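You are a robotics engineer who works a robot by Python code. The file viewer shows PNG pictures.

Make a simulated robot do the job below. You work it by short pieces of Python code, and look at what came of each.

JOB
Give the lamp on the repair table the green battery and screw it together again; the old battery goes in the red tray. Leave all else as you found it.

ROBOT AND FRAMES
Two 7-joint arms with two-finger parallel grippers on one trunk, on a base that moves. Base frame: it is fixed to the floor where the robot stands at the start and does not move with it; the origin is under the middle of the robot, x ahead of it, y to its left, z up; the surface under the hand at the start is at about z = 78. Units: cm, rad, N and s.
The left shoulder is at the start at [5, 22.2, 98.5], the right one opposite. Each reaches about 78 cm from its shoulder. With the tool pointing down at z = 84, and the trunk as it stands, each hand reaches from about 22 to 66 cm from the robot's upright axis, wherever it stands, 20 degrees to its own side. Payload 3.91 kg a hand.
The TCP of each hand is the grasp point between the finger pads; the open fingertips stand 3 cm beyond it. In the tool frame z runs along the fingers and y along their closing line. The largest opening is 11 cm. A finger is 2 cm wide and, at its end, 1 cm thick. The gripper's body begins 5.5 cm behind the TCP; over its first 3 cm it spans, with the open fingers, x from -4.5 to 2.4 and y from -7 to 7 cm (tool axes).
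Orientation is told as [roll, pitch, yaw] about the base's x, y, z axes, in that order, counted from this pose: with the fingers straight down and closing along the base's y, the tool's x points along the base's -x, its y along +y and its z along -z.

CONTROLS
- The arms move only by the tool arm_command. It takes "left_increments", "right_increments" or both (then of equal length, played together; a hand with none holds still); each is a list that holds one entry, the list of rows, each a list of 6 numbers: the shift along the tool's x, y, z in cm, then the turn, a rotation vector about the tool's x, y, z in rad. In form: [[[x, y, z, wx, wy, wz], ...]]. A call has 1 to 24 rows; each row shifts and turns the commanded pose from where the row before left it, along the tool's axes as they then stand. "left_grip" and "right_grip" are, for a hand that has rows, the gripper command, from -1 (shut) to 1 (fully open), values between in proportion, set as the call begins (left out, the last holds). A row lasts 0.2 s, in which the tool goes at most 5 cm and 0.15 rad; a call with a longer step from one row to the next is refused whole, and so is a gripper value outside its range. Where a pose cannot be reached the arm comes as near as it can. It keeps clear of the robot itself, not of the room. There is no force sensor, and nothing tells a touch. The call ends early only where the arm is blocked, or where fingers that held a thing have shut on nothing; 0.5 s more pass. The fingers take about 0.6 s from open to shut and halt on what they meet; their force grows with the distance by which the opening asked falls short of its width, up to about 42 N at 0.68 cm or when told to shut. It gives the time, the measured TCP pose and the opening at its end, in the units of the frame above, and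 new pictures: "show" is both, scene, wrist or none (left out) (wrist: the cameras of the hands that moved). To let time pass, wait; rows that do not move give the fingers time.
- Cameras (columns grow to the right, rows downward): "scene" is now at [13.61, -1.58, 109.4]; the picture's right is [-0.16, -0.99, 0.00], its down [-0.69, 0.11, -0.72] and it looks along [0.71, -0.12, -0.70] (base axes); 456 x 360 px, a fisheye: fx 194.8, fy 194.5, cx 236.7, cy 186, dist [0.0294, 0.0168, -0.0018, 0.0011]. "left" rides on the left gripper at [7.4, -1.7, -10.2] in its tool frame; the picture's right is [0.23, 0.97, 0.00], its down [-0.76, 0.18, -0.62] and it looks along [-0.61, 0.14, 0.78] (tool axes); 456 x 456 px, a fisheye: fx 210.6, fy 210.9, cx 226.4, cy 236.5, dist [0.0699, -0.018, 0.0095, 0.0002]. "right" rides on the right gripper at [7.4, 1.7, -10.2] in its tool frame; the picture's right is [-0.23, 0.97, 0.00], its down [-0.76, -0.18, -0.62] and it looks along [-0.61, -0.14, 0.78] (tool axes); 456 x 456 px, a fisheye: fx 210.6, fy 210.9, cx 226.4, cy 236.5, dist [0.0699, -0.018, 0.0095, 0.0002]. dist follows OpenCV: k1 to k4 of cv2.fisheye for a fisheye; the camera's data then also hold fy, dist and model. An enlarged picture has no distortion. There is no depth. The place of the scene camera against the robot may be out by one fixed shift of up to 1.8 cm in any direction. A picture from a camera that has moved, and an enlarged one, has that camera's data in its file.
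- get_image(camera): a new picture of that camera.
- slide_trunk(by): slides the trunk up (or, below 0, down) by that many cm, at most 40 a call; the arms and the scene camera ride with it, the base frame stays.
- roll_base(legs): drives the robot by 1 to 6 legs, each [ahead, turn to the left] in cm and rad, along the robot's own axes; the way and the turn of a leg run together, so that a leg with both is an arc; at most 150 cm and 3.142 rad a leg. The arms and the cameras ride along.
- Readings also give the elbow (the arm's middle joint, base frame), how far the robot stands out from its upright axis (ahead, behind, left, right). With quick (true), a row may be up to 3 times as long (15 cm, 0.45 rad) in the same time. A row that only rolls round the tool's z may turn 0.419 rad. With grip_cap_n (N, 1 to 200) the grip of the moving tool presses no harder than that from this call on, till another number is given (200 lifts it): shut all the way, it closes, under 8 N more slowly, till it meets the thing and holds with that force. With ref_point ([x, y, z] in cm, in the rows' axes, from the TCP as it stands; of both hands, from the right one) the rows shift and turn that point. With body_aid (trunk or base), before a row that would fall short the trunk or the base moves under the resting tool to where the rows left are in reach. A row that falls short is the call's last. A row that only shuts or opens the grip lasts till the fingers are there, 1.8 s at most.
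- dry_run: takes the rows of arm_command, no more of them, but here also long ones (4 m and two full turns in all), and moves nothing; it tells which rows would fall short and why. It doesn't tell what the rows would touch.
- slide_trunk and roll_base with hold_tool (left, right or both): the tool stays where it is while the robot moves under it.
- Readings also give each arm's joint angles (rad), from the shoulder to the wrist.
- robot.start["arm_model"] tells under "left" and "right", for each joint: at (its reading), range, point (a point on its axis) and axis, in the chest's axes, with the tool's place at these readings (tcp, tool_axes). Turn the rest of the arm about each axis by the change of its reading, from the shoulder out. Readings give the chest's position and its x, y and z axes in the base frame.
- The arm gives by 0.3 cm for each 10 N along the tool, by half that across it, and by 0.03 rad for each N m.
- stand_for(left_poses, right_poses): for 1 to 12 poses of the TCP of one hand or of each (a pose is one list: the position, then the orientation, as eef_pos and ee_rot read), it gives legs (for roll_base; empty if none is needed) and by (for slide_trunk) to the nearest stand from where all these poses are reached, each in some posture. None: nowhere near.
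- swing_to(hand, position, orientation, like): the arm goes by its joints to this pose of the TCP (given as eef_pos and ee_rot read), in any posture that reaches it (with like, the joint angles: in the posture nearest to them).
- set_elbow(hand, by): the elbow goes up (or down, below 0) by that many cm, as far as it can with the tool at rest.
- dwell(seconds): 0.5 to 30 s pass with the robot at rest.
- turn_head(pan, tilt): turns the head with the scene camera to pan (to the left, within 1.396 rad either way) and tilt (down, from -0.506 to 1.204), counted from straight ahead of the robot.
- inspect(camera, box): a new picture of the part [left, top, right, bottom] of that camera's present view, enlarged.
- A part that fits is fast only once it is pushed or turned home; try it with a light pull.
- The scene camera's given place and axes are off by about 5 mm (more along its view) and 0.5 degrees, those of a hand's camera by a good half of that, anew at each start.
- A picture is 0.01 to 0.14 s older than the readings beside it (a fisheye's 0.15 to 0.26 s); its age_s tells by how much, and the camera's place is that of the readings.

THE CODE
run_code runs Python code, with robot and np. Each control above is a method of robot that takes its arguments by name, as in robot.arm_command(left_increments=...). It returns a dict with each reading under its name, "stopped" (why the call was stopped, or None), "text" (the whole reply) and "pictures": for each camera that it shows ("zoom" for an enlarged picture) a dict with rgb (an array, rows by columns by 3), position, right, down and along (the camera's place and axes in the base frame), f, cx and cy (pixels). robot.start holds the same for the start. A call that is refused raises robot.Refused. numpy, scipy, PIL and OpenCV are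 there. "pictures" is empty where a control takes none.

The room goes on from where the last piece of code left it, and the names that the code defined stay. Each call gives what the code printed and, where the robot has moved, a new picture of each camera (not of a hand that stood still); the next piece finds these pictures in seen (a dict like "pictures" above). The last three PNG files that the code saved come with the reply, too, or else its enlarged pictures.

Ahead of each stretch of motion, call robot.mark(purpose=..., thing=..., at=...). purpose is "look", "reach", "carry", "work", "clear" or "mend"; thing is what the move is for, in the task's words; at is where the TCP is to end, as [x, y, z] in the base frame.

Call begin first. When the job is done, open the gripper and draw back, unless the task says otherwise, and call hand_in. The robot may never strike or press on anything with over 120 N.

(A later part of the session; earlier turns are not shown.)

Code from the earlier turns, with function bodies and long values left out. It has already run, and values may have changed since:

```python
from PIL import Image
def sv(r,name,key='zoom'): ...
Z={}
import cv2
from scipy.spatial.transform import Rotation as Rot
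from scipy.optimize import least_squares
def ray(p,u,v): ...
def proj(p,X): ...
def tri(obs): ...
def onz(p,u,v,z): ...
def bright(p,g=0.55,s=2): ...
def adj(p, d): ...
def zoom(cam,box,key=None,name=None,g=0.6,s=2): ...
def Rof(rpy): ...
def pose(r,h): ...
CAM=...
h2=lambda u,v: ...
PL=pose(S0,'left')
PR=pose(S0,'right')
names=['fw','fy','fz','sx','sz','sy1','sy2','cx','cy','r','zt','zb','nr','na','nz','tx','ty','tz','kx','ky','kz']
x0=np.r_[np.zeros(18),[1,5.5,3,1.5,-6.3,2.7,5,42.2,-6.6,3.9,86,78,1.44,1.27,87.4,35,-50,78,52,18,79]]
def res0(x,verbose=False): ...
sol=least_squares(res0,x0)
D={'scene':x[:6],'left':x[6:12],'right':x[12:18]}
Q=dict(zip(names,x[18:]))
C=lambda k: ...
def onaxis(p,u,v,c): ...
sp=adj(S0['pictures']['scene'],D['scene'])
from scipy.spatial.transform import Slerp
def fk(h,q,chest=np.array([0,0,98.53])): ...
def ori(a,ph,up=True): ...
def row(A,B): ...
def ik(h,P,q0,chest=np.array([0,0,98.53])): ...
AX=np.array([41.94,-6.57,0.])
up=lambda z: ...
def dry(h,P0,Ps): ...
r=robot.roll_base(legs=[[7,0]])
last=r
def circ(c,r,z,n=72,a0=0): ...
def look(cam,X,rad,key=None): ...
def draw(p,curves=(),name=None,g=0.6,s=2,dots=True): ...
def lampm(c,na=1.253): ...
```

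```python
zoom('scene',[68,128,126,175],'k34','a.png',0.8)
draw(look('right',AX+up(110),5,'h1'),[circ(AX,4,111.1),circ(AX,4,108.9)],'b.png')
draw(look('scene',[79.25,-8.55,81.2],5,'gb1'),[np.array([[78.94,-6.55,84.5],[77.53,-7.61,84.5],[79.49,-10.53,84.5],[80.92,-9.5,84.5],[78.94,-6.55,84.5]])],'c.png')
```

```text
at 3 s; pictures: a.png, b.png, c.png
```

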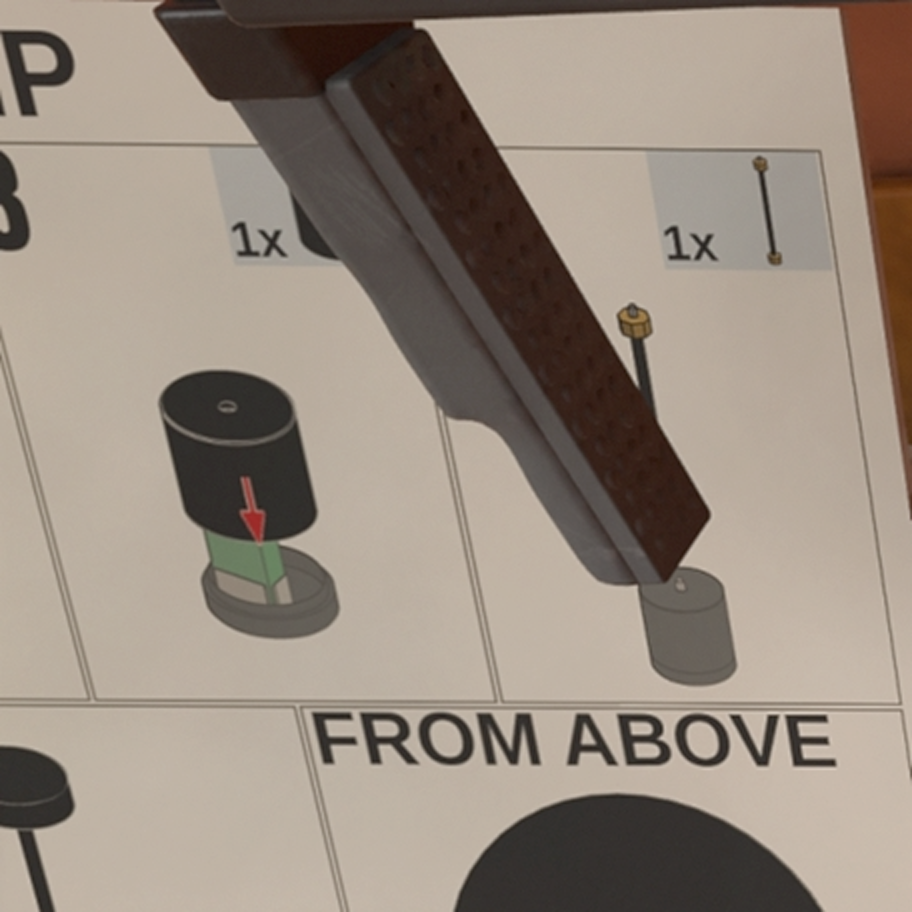

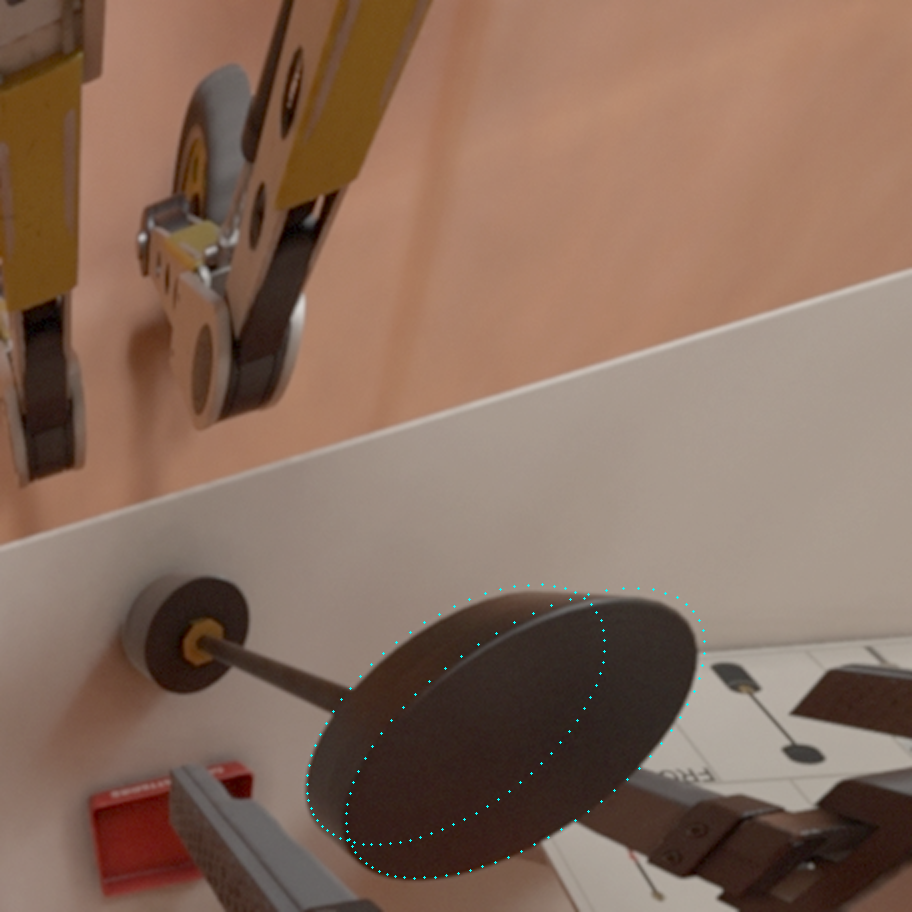

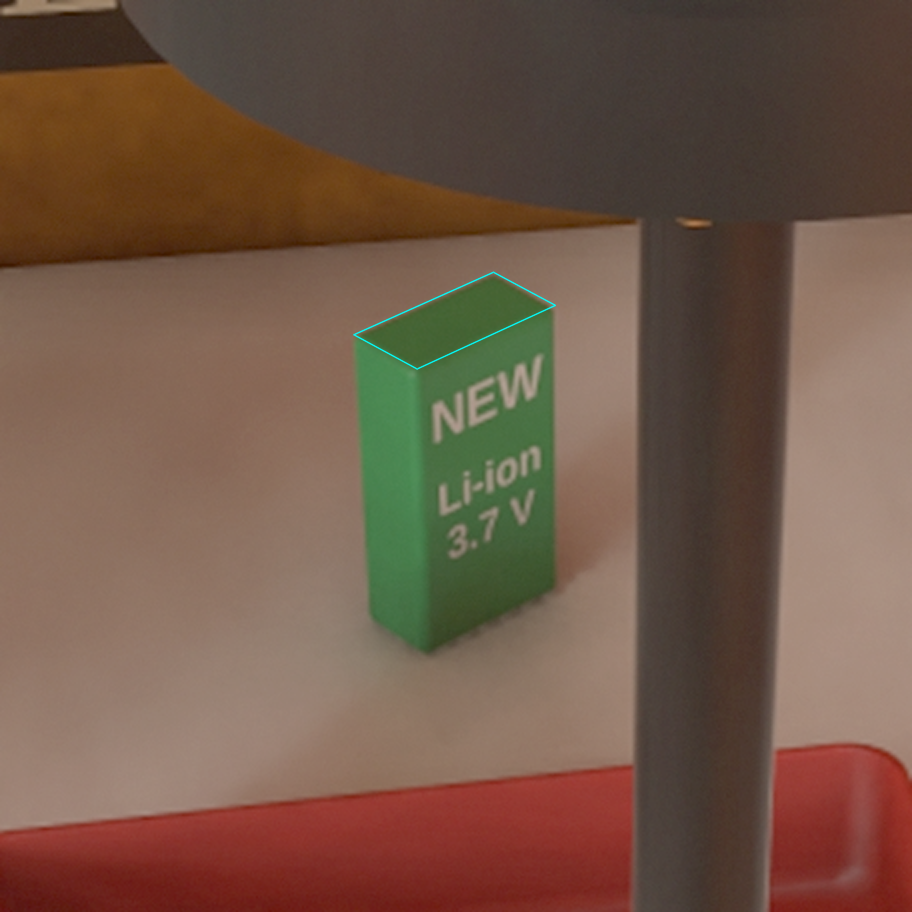

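```python
from scipy.interpolate import CubicSpline, PchipInterpolator
CMD={'left':(np.array([46.70,8.27,105.66]),Rof([0,0,0])),'right':(np.array([41.75,-20.79,112.15]),Rof([0,0,0]))}
def dense(P0,wps,n=400):
    Ps=[P0]+list(wps); p=np.array([a[0] for a in Ps]); R=Rot.from_matrix([a[1] for a in Ps])
    d=np.maximum(np.linalg.norm(np.diff(p,axis=0),axis=1)/3.,(R[:-1].inv()*R[1:]).magnitude()/.14)+1e-6
    t=np.r_[0,np.cumsum(d)]; s=np.linspace(0,t[-1],n)
    return PchipInterpolator(t,p)(s),Slerp(t,R)(s)
def cost(p,R,v,w): return np.r_[0,np.cumsum(np.maximum(np.linalg.norm(np.diff(p,axis=0),axis=1)/v,(R[:-1].inv()*R[1:]).magnitude()/w)+1e-9)]
def prof(N):
    w=np.ones(N)
    if N>=4: w[0]=.5; w[-1]=.35; w[-2]=.75
    return np.cumsum(w)/w.sum(),w.sum()
def plan(paths,v=3.0,w=.14,N=None):
    dn={h:dense(CMD[h],wp) for h,wp in paths.items()}; cs={h:cost(*dn[h],v,w) for h in dn}
    need=max(c[-1] for c in cs.values()); n=N or 1
    while prof(n)[1]<need-1e-4: n+=1
    out={}
    for h,(p,R) in dn.items():
        c=cs[h]; s=np.minimum(prof(n)[0]*c[-1],c[-1])
        out[h]=list(zip(np.stack([np.interp(s,c,p[:,i]) for i in range(3)],1),Slerp(c,R)(s).as_matrix()))
    return out
def rows_of(h,Ps):
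    A=CMD[h];o=[]
    for B in Ps: o.append(row(A,B));A=B
    return o
G=lambda cm:float(np.clip(2*cm/11-1,-1,1))
LOG=[]
def report(r):
    for h in CMD:
        p,R=pose(r,h); print(h,'at',p,'err',p-CMD[h][0],'rot err',Rot.from_matrix(R@CMD[h][1].T).as_rotvec(),'open',r[h+'_opening'],'q',r[h+'_joint angles'],'elbow',r[h+'_elbow'])
    print('stopped',r['stopped'],'chest',r.get('chest position'),'t',r['clock'])
def play(pl,grip={},quiet=False,**kw):
    global last
    n=len(next(iter(pl.values())))
    for i in range(0,n,24):
        a=dict(kw)
        for h,Ps in pl.items():
            a[h+'_increments']=[rows_of(h,Ps[i:i+24])]
            if h in grip: a[h+'_grip']=G(grip[h])
        r=robot.arm_command(**a); last=r
        for h,Ps in pl.items(): CMD[h]=Ps[i:i+24][-1]
        LOG.append((dict(CMD),r))
        if r['stopped'] or 'short' in r['text']:
            print(r['text']); report(r); raise RuntimeError('stopped')
    if not quiet: report(r)
    return r
def grip(quiet=False,cap=None,**g):
    kw={'grip_cap_n':cap} if cap else {}
    return play({h:[CMD[h]] for h in g},g,quiet,**kw)
def check(pl):
    return robot.dry_run(**{h+'_increments':[rows_of(h,Ps[::-(-len(Ps)//23)]+Ps[-1:] if len(Ps)>24 else Ps)] for h,Ps in pl.items()})['text']
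def boxp(x,y,z,n=5): return np.array(np.meshgrid(np.linspace(*x,n),np.linspace(*y,n),np.linspace(*z,n))).reshape(3,-1).T
def handp(h,op):
    s=-1.7 if h=='left' else 1.7
    return np.vstack([boxp((-1,1),(op/2,op/2+1.4),(-5.5,3)),boxp((-1,1),(-op/2-1.4,-op/2),(-5.5,3)),boxp((-4.5,2.4),(-7,7),(-8.5,-5.5),8),boxp((-4.5,3),(-6,6),(-11,-8.5),6),boxp((3,9.8),(s-2.5,s+2.5),(-15,-9.5)),boxp((-4.5,4.5),(-4.5,4.5),(-24,-11),6)])
def clear(h,Ps,op,obs):
    H=handp(h,op); o={}
    for nm,(c,r,z0,z1) in obs.items():
        m=[]
        for p,R in Ps:
            X=p+H@R.T; dr=np.hypot(X[:,0]-c[0],X[:,1]-c[1])-r; dz=np.maximum(z0-X[:,2],X[:,2]-z1)
            m.append(np.min(np.where((dr<0)&(dz<0),np.maximum(dr,dz),np.hypot(np.maximum(dr,0),np.maximum(dz,0)))))
        o[nm]=(round(float(min(m)),2),int(np.argmin(m)))
    o['table']=round(float(min((p+H@R.T)[:,2].min() for p,R in Ps)-78),2)
    return o
LAMP={'cover':(AX,3.8,78,86),'stem':(AX,.55,86,109),'head':(AX,4,108.9,111.2)}
RL=ori(-90,29); LG=AX+up(80.65)-1.9*ori(-90,0)[:,2]
RN=ori(49.3,0)
pl=plan({'left':[(LG+[0,7.5,3.0],RL)],'right':[(np.array([38,-22,100.]),ori(115,50)),(AX+up(88.0)-7*RN[:,2],RN)]})
print(len(pl['left']),check(pl)); print(clear('left',pl['left'],11,LAMP),clear('right',pl['right'],8,LAMP))
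for h in pl:
    q=np.array(last[h+'_joint angles'])
    for P in pl[h]: q,e=ik(h,P,q,np.array([7.2,0,108.45]))
    print(h,q,e,fk(h,q,np.array([7.2,0,108.45]))[2][[3,5]])
```

```text
21 right hand would fall short: row 19, 20, 21 (row 19: joint 3, 7 at its end (1 is at the shoulder); short by 1.7 cm and 0.122 rad; another posture of the arm reaches the last pose; with body_aid the robot looks for a place from which the rows are in reach)
{'cover': (4.45, 17), 'stem': (7.08, 6), 'head': (4.17, 0), 'table': 3.32} {'cover': (2.11, 20), 'stem': (5.11, 20), 'head': (4.96, 0), 'table': 5.5}
left [ 0.906  0.909 -1.355  2.055  1.814 -0.588  2.26 ] 0.00033719292544617525 [[28.075 44.494 96.56 ]
 [41.945 19.445 92.867]]
right [-0.532  0.993 -0.321  2.419  0.416  0.117 -3.002] 0.0010779691904722125 [[  5.328 -46.815  93.024]
 [ 24.986 -26.282  88.001]]
at 3 s; pictures: scene
```

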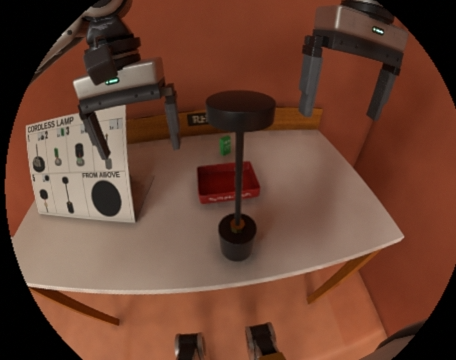

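```python
for a0 in (65,75,85):
    Rp=ori(a0,0)
    wp=[(np.array([41,-21,100.]),ori((180+a0)/2,45)),(AX+up(88.0)-6*Rp[:,2],Rp)]
    full=wp+[(AX+up(87.2),ori(a,0)) for a in (49.3,70,100,135)]+[(AX+up(z),ori(a,0)) for a,z in ((100,93),(50,97),(80,97),(120,97),(162,97),(120,97),(80,97),(50,97))]
    print(a0,dry('right',CMD['right'],full)['text'])
    pl=plan({'right':wp}); print(len(pl['right']),clear('right',pl['right'],8,LAMP))
    if a0==75:
        q=np.array(last['right_joint angles']); ch=np.array([7.2,0,108.45])
        for i,P in enumerate(plan({'right':full})['right']):
            q,e=ik('right',P,q,ch)
            if i%5==0: print(i,q,round(e,3),fk('right',q,ch)[2][3],P[0])
```

```text
65 right hand would fall short: row 8, 14 (row 8: joint 4 at its end (1 is at the shoulder); short by 0.4 cm and 0.052 rad; the last pose is in reach with the trunk moved by 5.0 cm; with body_aid the robot looks for a place from which the rows are in reach)
20 {'cover': (1.56, 19), 'stem': (4.45, 19), 'head': (4.78, 1), 'table': 5.5}
75 right hand would fall short: row 8, 14 (row 8: joint 4 at its end (1 is at the shoulder); short by 0.3 cm and 0.07 rad; the last pose is in reach with the trunk moved by 5.0 cm; with body_aid the robot looks for a place from which the rows are in reach)
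19 {'cover': (1.56, 18), 'stem': (4.45, 18), 'head': (4.8, 1), 'table': 5.5}
0 [ 2.017  0.888 -1.344  1.895 -1.031  1.995 -1.921] 0.0 [ 30.321 -44.075 117.618] [ 41.702 -20.825 111.437]
5 [ 1.821  1.038 -1.467  1.854 -0.825  1.792 -1.589] 0.0 [ 28.463 -46.846 112.82 ] [ 41.252 -20.99  104.335]
10 [ 1.557  1.279 -1.574  1.917 -0.632  1.374 -1.527] 0.001 [ 22.667 -50.157 108.296] [ 40.829 -20.333  96.935]
15 [ 1.084  1.359 -1.652  2.083 -0.081  0.687 -2.127] 0.004 [ 19.377 -50.902 104.467] [ 40.426 -14.63   89.196]
20 [-0.136  0.813 -0.609  2.297  0.4   -0.063 -3.002] 0.004 [ 10.955 -43.048  87.126] [41.94 -6.57 87.2 ]
25 [ 0.926  1.031 -1.539  1.924 -0.031  0.682 -2.164] 0.003 [ 25.826 -46.734  98.279] [41.94 -6.57 87.2 ]
30 [ 1.166  0.67  -1.671  1.419 -0.232  1.458 -1.961] 0.002 [ 34.7   -39.152  98.598] [41.94 -6.57 87.2 ]
35 [ 1.135  1.038 -1.574  1.948 -0.09   0.804 -1.943] 0.002 [ 27.463 -46.845 101.33 ] [41.94  -6.57  93.121]
40 [ 0.375  1.12  -0.842  2.467  0.049 -0.134 -2.209] 0.007 [ 18.689 -48.363  95.625] [41.94  -6.57  96.796]
45 [ 0.926  1.178 -1.296  2.226 -0.123  0.405 -1.858] 0.004 [ 23.061 -48.978 100.96 ] [41.94 -6.57 97.  ]
50 [ 1.168  0.849 -1.408  1.719 -0.249  1.258 -1.677] 0.002 [ 31.788 -43.256 100.459] [41.94 -6.57 97.  ]
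55 [ 1.283  0.415 -1.48   1.24  -0.29   1.984 -1.692] 0.002 [ 39.135 -32.406 100.655] [41.94 -6.57 97.  ]
60 [ 1.173  0.84  -1.411  1.708 -0.249  1.275 -1.677] 0.002 [ 31.999 -43.064 100.477] [41.94 -6.57 97.  ]
65 [ 0.935  1.173 -1.301  2.215 -0.132  0.425 -1.846] 0.002 [ 23.215 -48.921 100.981] [41.94 -6.57 97.  ]
70 [ 0.324  1.06  -0.856  2.513 -0.313 -0.326 -1.941] 0.755 [ 18.504 -47.449  93.828] [41.94 -6.57 97.  ]
85 right hand would fall short: row 8, 14 (row 8: joint 4 at its end (1 is at the shoulder); short by 0.4 cm and 0.052 rad; the last pose is in reach with the trunk moved by 5.0 cm; with body_aid the robot looks for a place from which the rows are in reach)
18 {'cover': (1.56, 17), 'stem': (4.45, 17), 'head': (4.8, 3), 'table': 5.5}
at 3 s; pictures: scene
```

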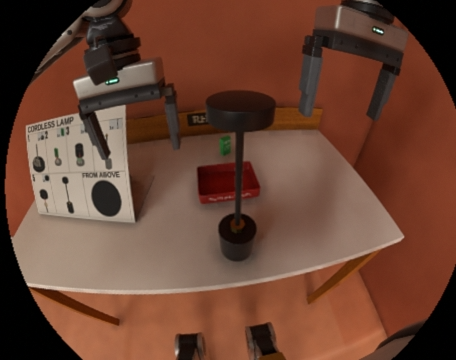

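```python
Rp=ori(68,0)
pl=plan({'left':[(LG+[0,7.5,3.0],RL)],'right':[(np.array([41,-21,100.]),ori(124,45)),(AX+up(88.0)-6*Rp[:,2],Rp)]})
t=check(pl); print(t)
if 'short' not in t:
    robot.mark(purpose='reach',thing='lamp foot and stem nut',at=list(map(float,pl['right'][-1][0])))
    r=play(pl,{'right':6})
```

```text
every row is in reach
left at [41.73  2.91 83.68] err [-0.21  0.08  0.03] rot err [-0.001  0.001 -0.005] open 11.0 q [0.948, 0.92, -1.405, 2.063, 1.841, -0.564, 2.246] elbow [28.42, 44.83, 97.39]
right at [ 39.73 -12.33  88.15] err [ 0.038 -0.197  0.15 ] rot err [-0.004 -0.     0.003] open 5.99 q [0.834, 1.342, -1.62, 2.22, 0.614, 0.492, -2.873] elbow [18.58, -50.56, 102.38]
stopped None chest [7.27, -0.11, 108.42] t 7.5
at 7 s; pictures: scene, right, left
```

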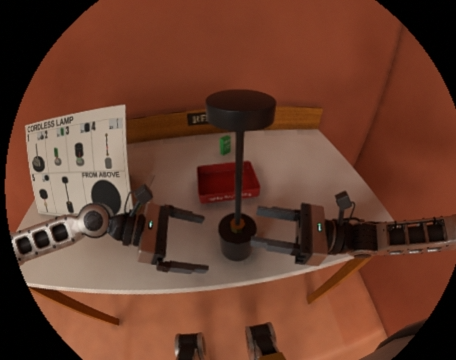

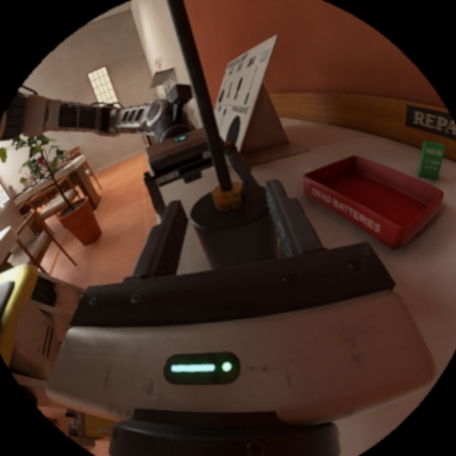

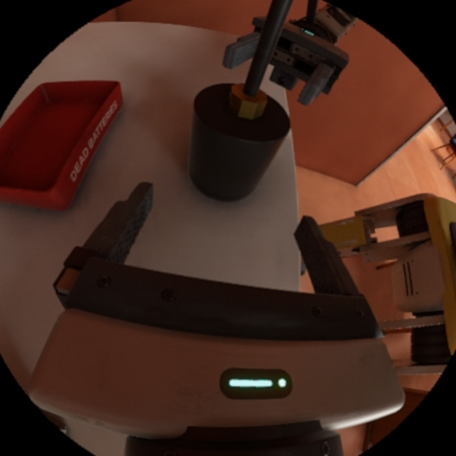

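```python
draw(look('left',AX+up(83.5),5.5,'b2'),lampm(AX),'a.png')
draw(look('right',AX+up(86),4.2,'c2'),lampm(AX),'b.png')
zoom('scene',[94,118,124,170],'k4b','c.png',0.8)
```

```text
at 7 s; pictures: a.png, b.png, c.png
```

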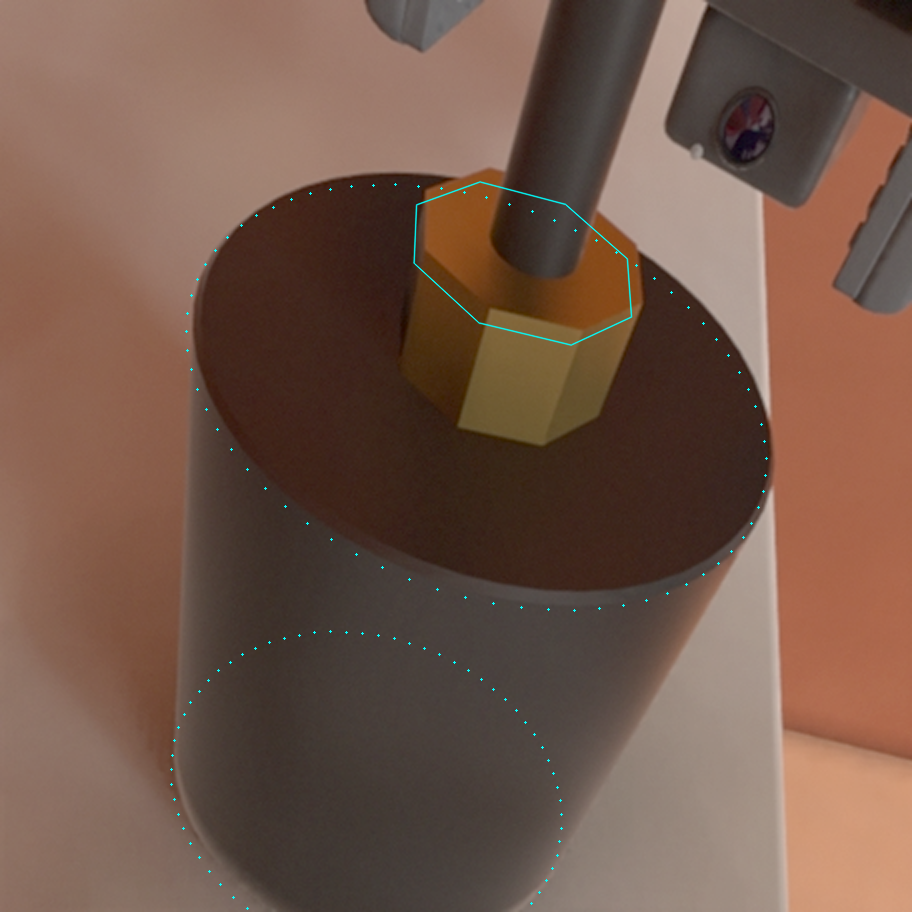

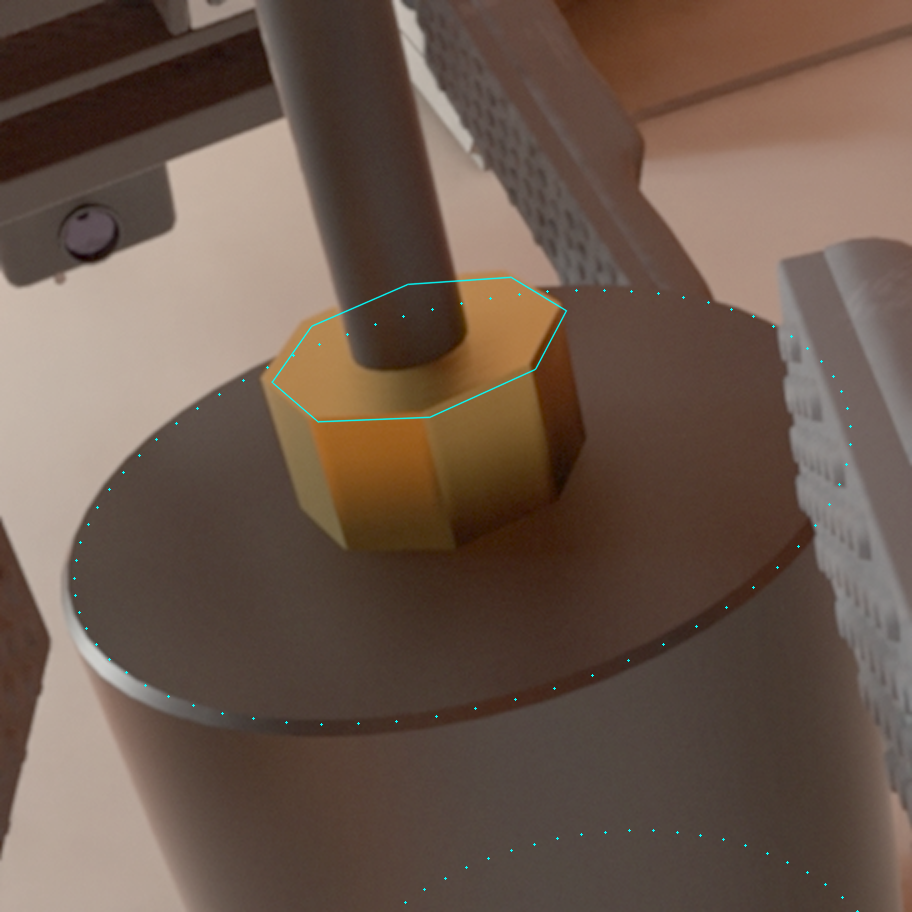

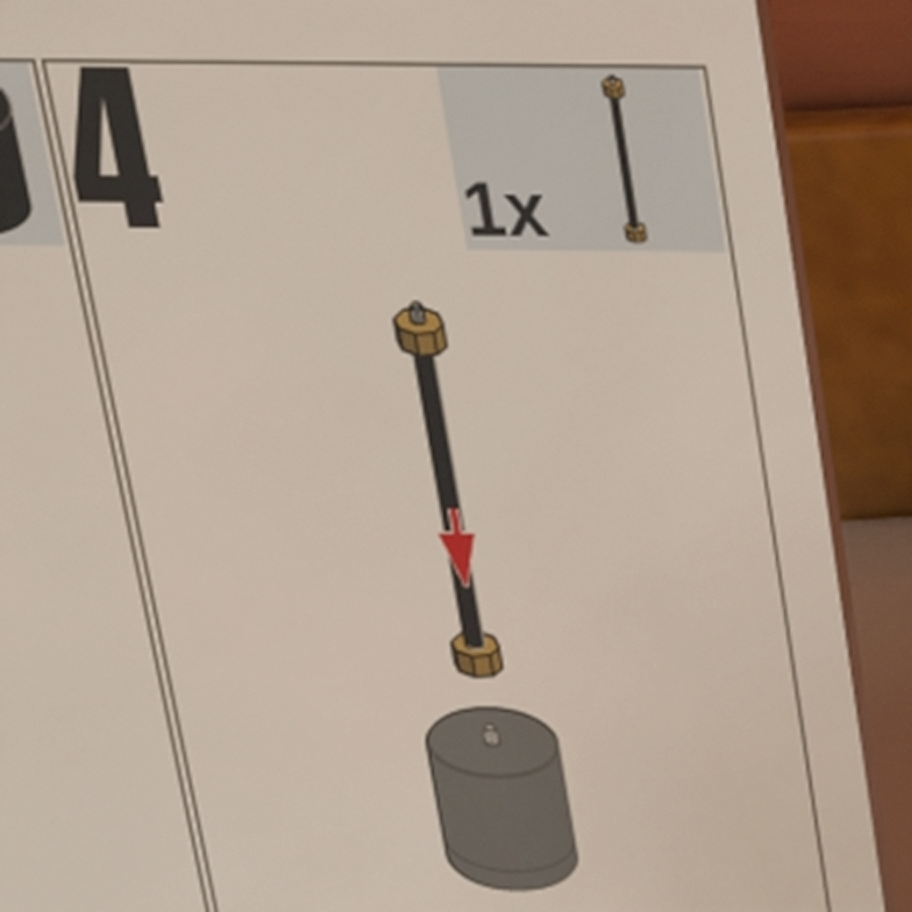

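```python
extra={'a1':([(350,238),(369,306),(443,345),(524,329),(566,267),(545,200),(395,180)],[(369,370),(443,409),(521,391)]),
'b1':([(398,458),(518,537),(528,614),(494,658),(432,646),(361,508)],[(499,474),(550,539),(560,611)]),
'c1':([(446,484),(518,459),(569,497),(399,553),(403,626),(453,660),(521,638)],[(418,473),(487,448),(374,540)]),
'b2':([(426,190),(490,168),(424,249),(490,309),(582,331),(642,303),(638,244)],[(399,367),(458,427),(544,446),(600,416)]),
'c2':([(262,378),(310,419),(425,416),(533,367),(564,305),(507,272),(303,320)],[(300,506),(346,549),(454,547),(554,500),(585,438)])}
EO=[]
for j,(k,(t_,b_)) in enumerate(extra.items()):
    for pts,zn in ((t_,'nz'),(b_,'zt')):
        V=proj(C(k),circ(AX,1.4,Q[zn],8,Q['na'])[:8])
        for uv in pts: EO.append((j,k,zn,int(np.argmin(np.linalg.norm(V-h2(*uv),axis=1))),h2(*uv)))
n0=len(x0); PL0,PR0=PL,PR; Z0={k:dict(Z[k]) for k in Z}
CAM0={k:CAM[k] for k in ['a','b','c','rf','lf','L1','L2','R1','R2','Lb','Rb','tc_s','tc_r','cc_s','cc_l']}
def res1(x):
    global PL,PR,CAM
    e=x[n0:].reshape(-1,3); sh={'scene':e[5],'left':e[6],'right':e[7]}
    PL=(PL0[0]+e[6],PL0[1]);PR=(PR0[0]+e[7],PR0[1]); keep=CAM; CAM=CAM0
    for k in CAM0: Z[k]['position']=Z0[k]['position']+sh[CAM0[k]]
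    out=list(res0(x[:n0])); CAM=keep
    for k in CAM0: Z[k]['position']=Z0[k]['position']
    Dd={'scene':x[:6],'left':x[6:12],'right':x[12:18]}; q=dict(zip(names,x[18:n0]))
    Cs={k:adj(Z[k],Dd[CAM[k]]) for k in extra}
    for j,k,zn,i,uv in EO:
        a=q['na']+i*np.pi/4; X=np.array([q['cx']+q['nr']*np.cos(a),q['cy']+q['nr']*np.sin(a),q[zn]])-e[j]
        o,d=ray(Cs[k],*uv); out.extend(((X-o)-d*((X-o)@d))/.03)
    out.extend(e.ravel()/.1); return np.array(out)
s1=least_squares(res1,np.r_[sol.x,np.zeros(24)]); x=s1.x; PL,PR=PL0,PR0
D={'scene':x[:6],'left':x[6:12],'right':x[12:18]}; Q=dict(zip(names,x[18:n0]))
print(D); print({k:round(float(v),3) for k,v in Q.items()},s1.cost); print(x[n0:].reshape(-1,3))
print(np.sqrt(np.diag(np.linalg.inv(s1.jac.T@s1.jac)))[:n0])
```

```text
{'scene': array([ 0.912,  0.576,  0.67 ,  0.003,  0.009, -0.009]), 'left': array([-0.054, -0.366, -0.091,  0.004, -0.   , -0.   ]), 'right': array([-0.091,  0.235, -0.285, -0.002,  0.002, -0.   ])}
{'fw': 0.985, 'fy': 5.606, 'fz': 2.99, 'sx': 2.334, 'sz': -6.479, 'sy1': 2.526, 'sy2': 4.606, 'cx': 41.916, 'cy': -6.584, 'r': 3.798, 'zt': 86.115, 'zb': 78.134, 'nr': 1.413, 'na': 1.254, 'nz': 87.503, 'tx': 33.233, 'ty': -55.114, 'tz': 78.119, 'kx': 52.102, 'ky': 20.02, 'kz': 79.162} 23.015608415390076
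[[ 0.008 -0.015  0.023]
 [-0.086 -0.141  0.039]
 [-0.055  0.043 -0.001]
 [ 0.064  0.082 -0.063]
 [ 0.048  0.046  0.009]
 [-0.009  0.006 -0.031]
 [ 0.048 -0.016  0.009]
 [-0.019 -0.006  0.016]]
[0.125 0.144 0.152 0.003 0.003 0.002 0.033 0.054 0.081 0.003 0.002 0.002
 0.031 0.054 0.081 0.002 0.002 0.002 0.012 0.028 0.064 0.048 0.074 0.027
 0.043 0.054 0.05  0.029 0.07  0.14  0.007 0.004 0.069 0.196 0.412 0.233
 0.427 0.292 0.438]
at 7 s; pictures: none, as the robot has not moved
```

```python
AX=np.array([41.92,-6.58,0]); ZT=78.1
def nudge(h,e): CMD[h]=(CMD[h][0]+np.array(e,float),CMD[h][1])
nudge('left',[-.1,.1,-.02]); nudge('right',[.05,-.09,.1])
def lampm(c,na=1.253,dz=0): return [circ(c,3.8,ZT),circ(c,3.8,ZT+7.95),circ(c,1.41,ZT+9.4+dz,8,na)]
LG=AX+up(80.75)-1.9*ori(-90,0)[:,2]
pl=plan({'left':[(LG+[0,2.2,.5],RL),(LG,RL)],'right':[(AX+up(87.5)-1.5*ori(60,0)[:,2],ori(60,0)),(AX+up(87.35),ori(49.3,0))]},v=1.3,w=.07)
t=check(pl); print(t,len(pl['left']))
if 'short' not in t:
    robot.mark(purpose='reach',thing='lamp foot and stem nut',at=list(map(float,pl['right'][-1][0])))
    r=play(pl)
    draw(look('left',AX+up(86.5),4,'b3'),lampm(AX),'a.png')
    draw(look('right',AX+up(87),4.2,'c3'),lampm(AX)+[[pose(r,'right')[0]]],'b.png')
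    draw(look('scene',AX+up(83),8,'a3'),lampm(AX),'c.png')
```

```text
every row is in reach 8
left at [41.78 -4.81 80.79] err [-0.14 -0.13  0.04] rot err [-0.     0.    -0.006] open 11.0 q [0.965, 0.658, -1.511, 1.937, 1.571, -0.469, 2.496] elbow [32.82, 38.89, 94.66]
right at [41.86 -6.64 87.19] err [-0.06 -0.06 -0.16] rot err [-0.004 -0.001  0.003] open 5.99 q [-0.169, 0.784, -0.581, 2.307, 0.398, -0.084, -3.03] elbow [9.88, -42.65, 86.52]
stopped None chest [7.15, 0.05, 108.34] t 9.6
at 10 s; pictures: scene, right, left, a.png, b.png, c.png
```

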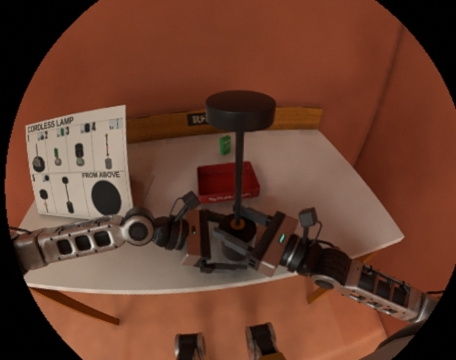

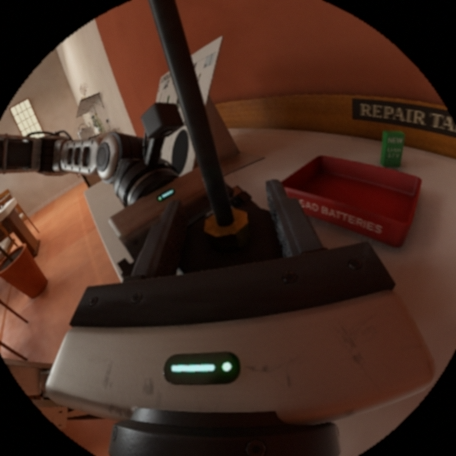

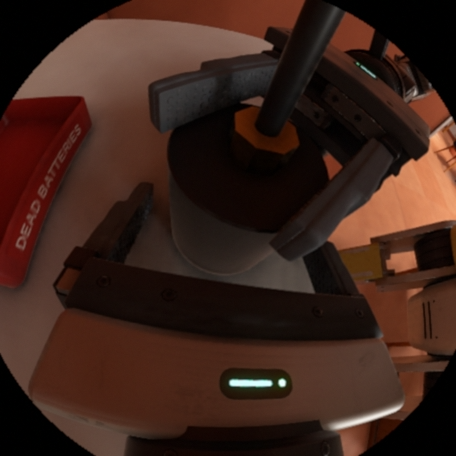

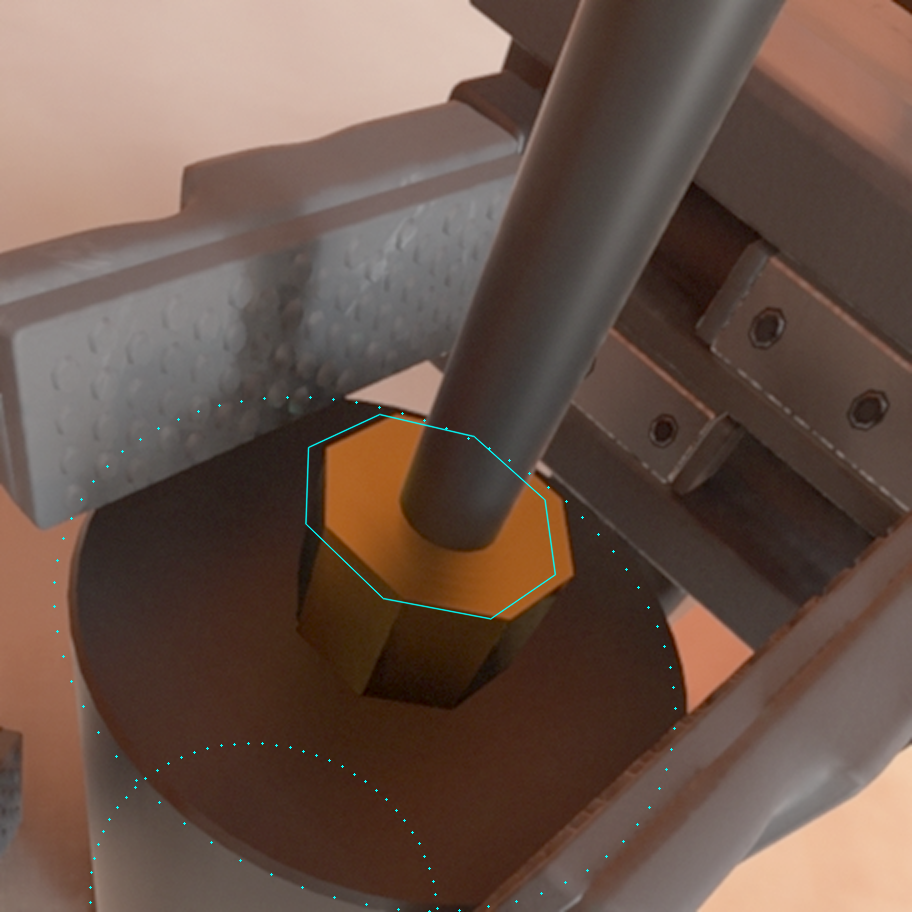

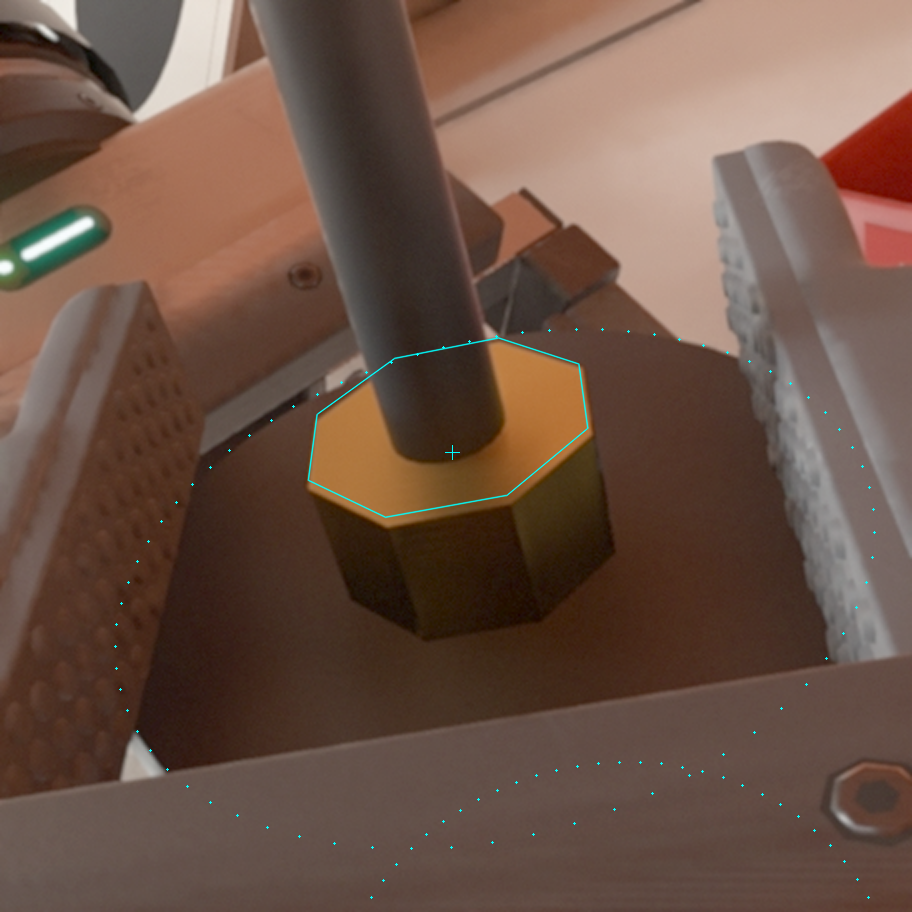

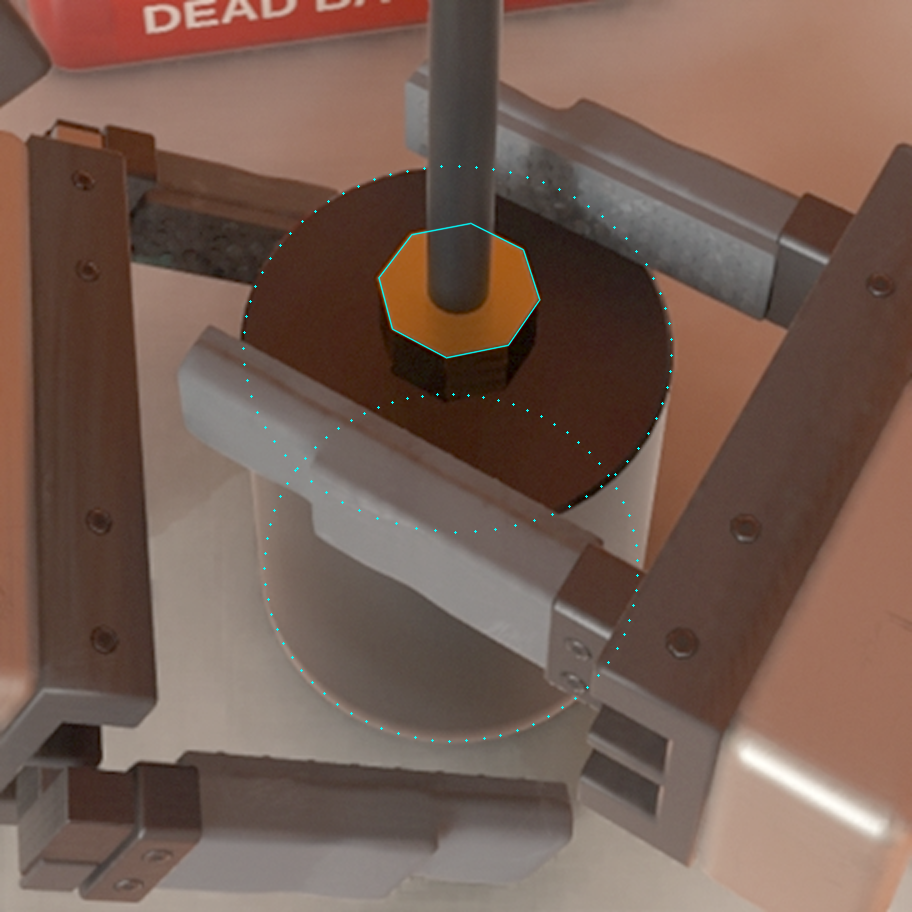

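```python
robot.mark(purpose='reach',thing='lamp foot and stem nut',at=list(map(float,CMD['right'][0])))
grip(left=0,right=0)
BOXL=[222,100,310,190]
def nutpics(tag,dz=0,na=1.253):
    p=adj(zoom('left',BOXL,'nl'+tag),D['left']); CAM['nl'+tag]='left'
    s=adj(zoom('scene',[226,214,250,238],'ns'+tag),D['scene']); CAM['ns'+tag]='scene'
    hd=adj(zoom('scene',[202,80,280,150],'nh'+tag),D['scene']); CAM['nh'+tag]='scene'
    return np.hstack([draw(p,lampm(AX,na,dz),s=1,g=.5),draw(s,lampm(AX,na,dz),s=1,g=.5),draw(hd,[circ(AX,4,111.25+dz)],s=1)])
i0=nutpics('0')
def arc(a0,a1,z0,z1,c=None,n=12):
    c=AX if c is None else c
    return [(c+up(z0+(z1-z0)*t),ori(a0+(a1-a0)*t,0)) for t in np.linspace(0,1,n+1)[1:]]
pl=plan({'right':arc(49.3,130,87.35,87.45)},w=.11)
t=check(pl); print(t,len(pl['right']))
if 'short' not in t:
    robot.mark(purpose='work',thing='lamp stem (unscrew)',at=list(map(float,pl['right'][-1][0])))
    r=play(pl)
    Image.fromarray(np.vstack([i0,nutpics('1',0,1.253+np.radians(80.7))])).save('a.png')
```

```text
left at [41.94 -4.78 80.78] err [ 0.02 -0.1   0.03] rot err [ 0.002 -0.001 -0.004] open 7.62 q [0.967, 0.658, -1.511, 1.937, 1.564, -0.468, 2.499] elbow [32.7, 38.85, 94.18]
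right at [41.84 -6.64 87.21] err [-0.08 -0.06 -0.14] rot err [-0.003 -0.003  0.001] open 2.55 q [-0.169, 0.785, -0.581, 2.307, 0.398, -0.08, -3.03] elbow [9.88, -42.65, 86.52]
stopped None chest [7.17, 0.05, 108.34] t 10.6
every row is in reach 15
left at [41.9  -4.83 80.75] err [-0.02 -0.15  0.  ] rot err [ 0.003 -0.005 -0.006] open 7.62 q [0.967, 0.658, -1.513, 1.939, 1.553, -0.468, 2.506] elbow [32.77, 38.82, 94.39]
right at [41.91 -6.67 87.22] err [-0.01 -0.09 -0.23] rot err [-0.001 -0.001 -0.002] open 2.55 q [1.14, 0.675, -1.63, 1.424, -0.26, 1.463, -1.939] elbow [34.3, -39.23, 98.34]
stopped None chest [7.18, 0.04, 108.39] t 14.1
at 14 s; pictures: scene, right, left, a.png
```

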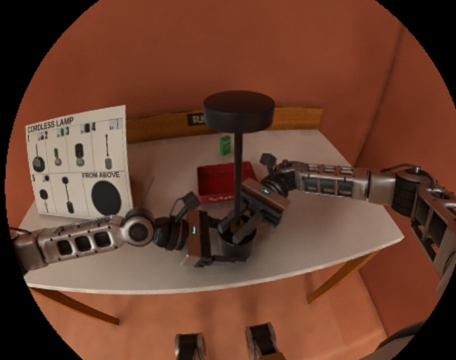

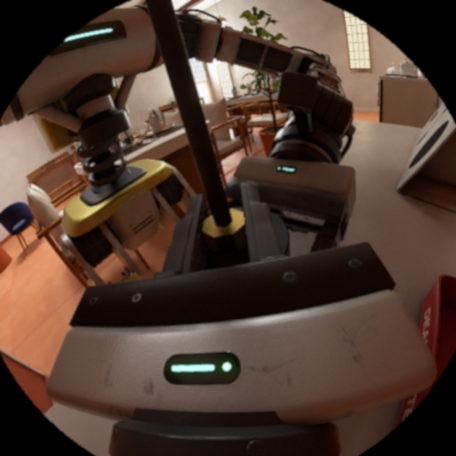

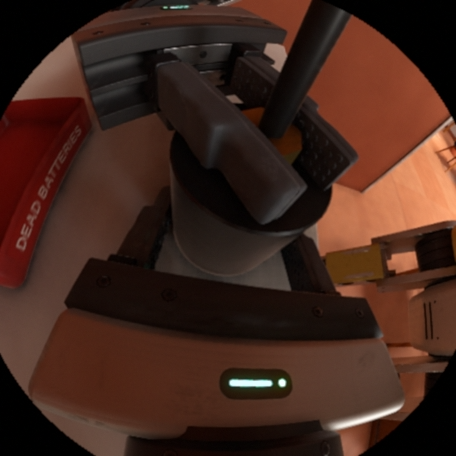

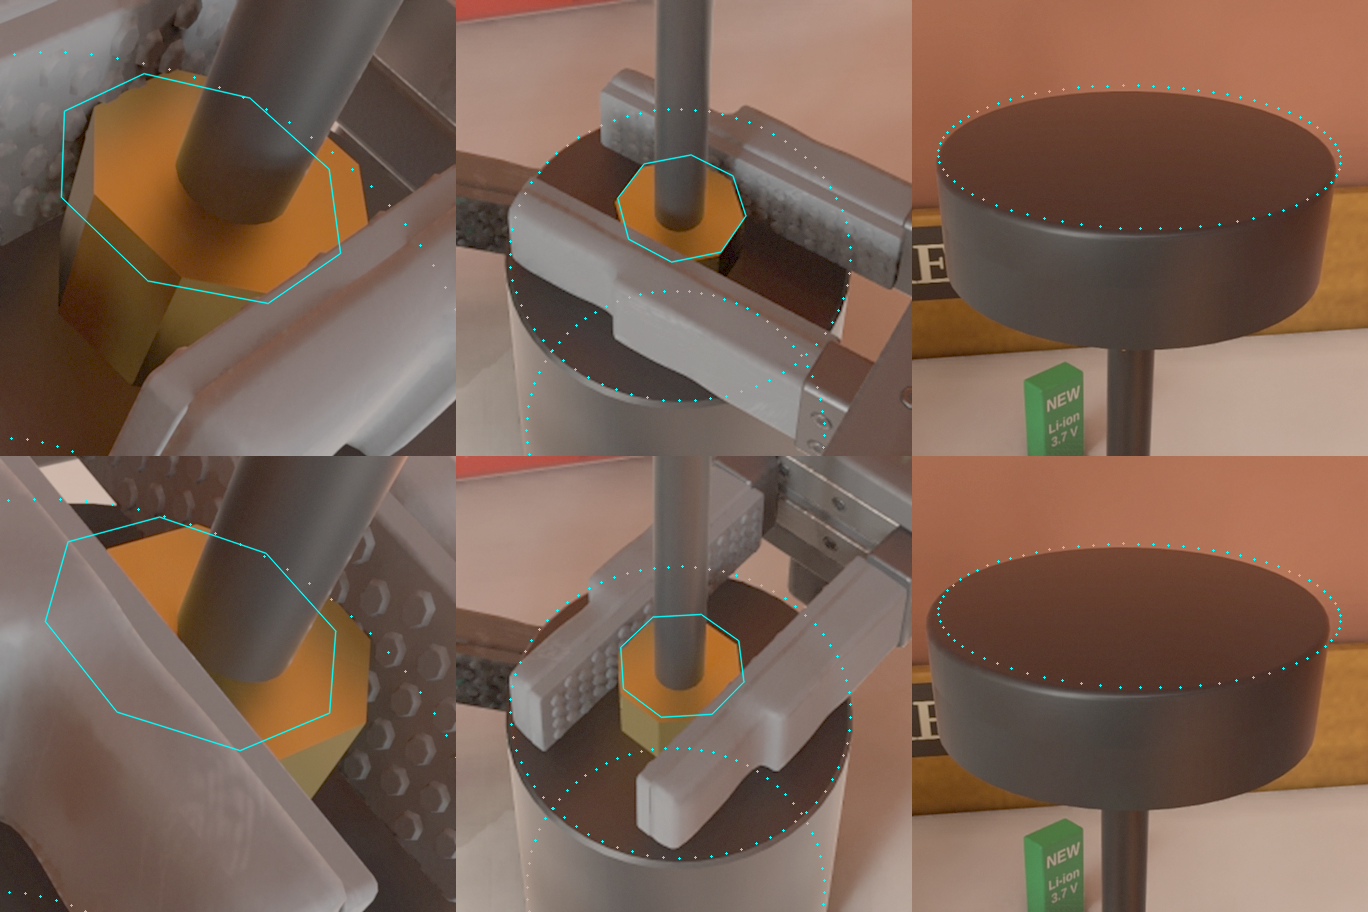

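```python
grip(right=5.0)
p=look('left',AX+up(86.5),4,'b4')
print({k:Z['b4'][k] for k in ('f','cx','cy')},{k:Z['b3'][k] for k in ('f','cx','cy')})
draw(p,[],'a.png',g=.45)
draw(look('right',AX+up(86.7),2,'c4'),[],'b.png',g=.45)
draw(look('scene',AX+up(86.7),2.2,'a4'),[],'c.png',g=.45)
```

```text
left at [41.92 -4.81 80.73] err [ 0.   -0.13 -0.02] rot err [ 0.005 -0.002 -0.004] open 7.62 q [0.967, 0.656, -1.513, 1.936, 1.562, -0.469, 2.503] elbow [32.65, 38.76, 94.13]
right at [41.81 -6.59 87.55] err [-0.11 -0.01  0.1 ] rot err [-0.    -0.001  0.004] open 5.01 q [1.143, 0.677, -1.628, 1.433, -0.26, 1.459, -1.936] elbow [34.02, -39.3, 98.46]
stopped None chest [7.23, 0.05, 108.59] t 14.7
{'f': 369.1, 'cx': 140.6, 'cy': 463.7} {'f': 370.9, 'cx': 145.9, 'cy': 463.8}
at 15 s; pictures: scene, right, a.png, b.png, c.png
```

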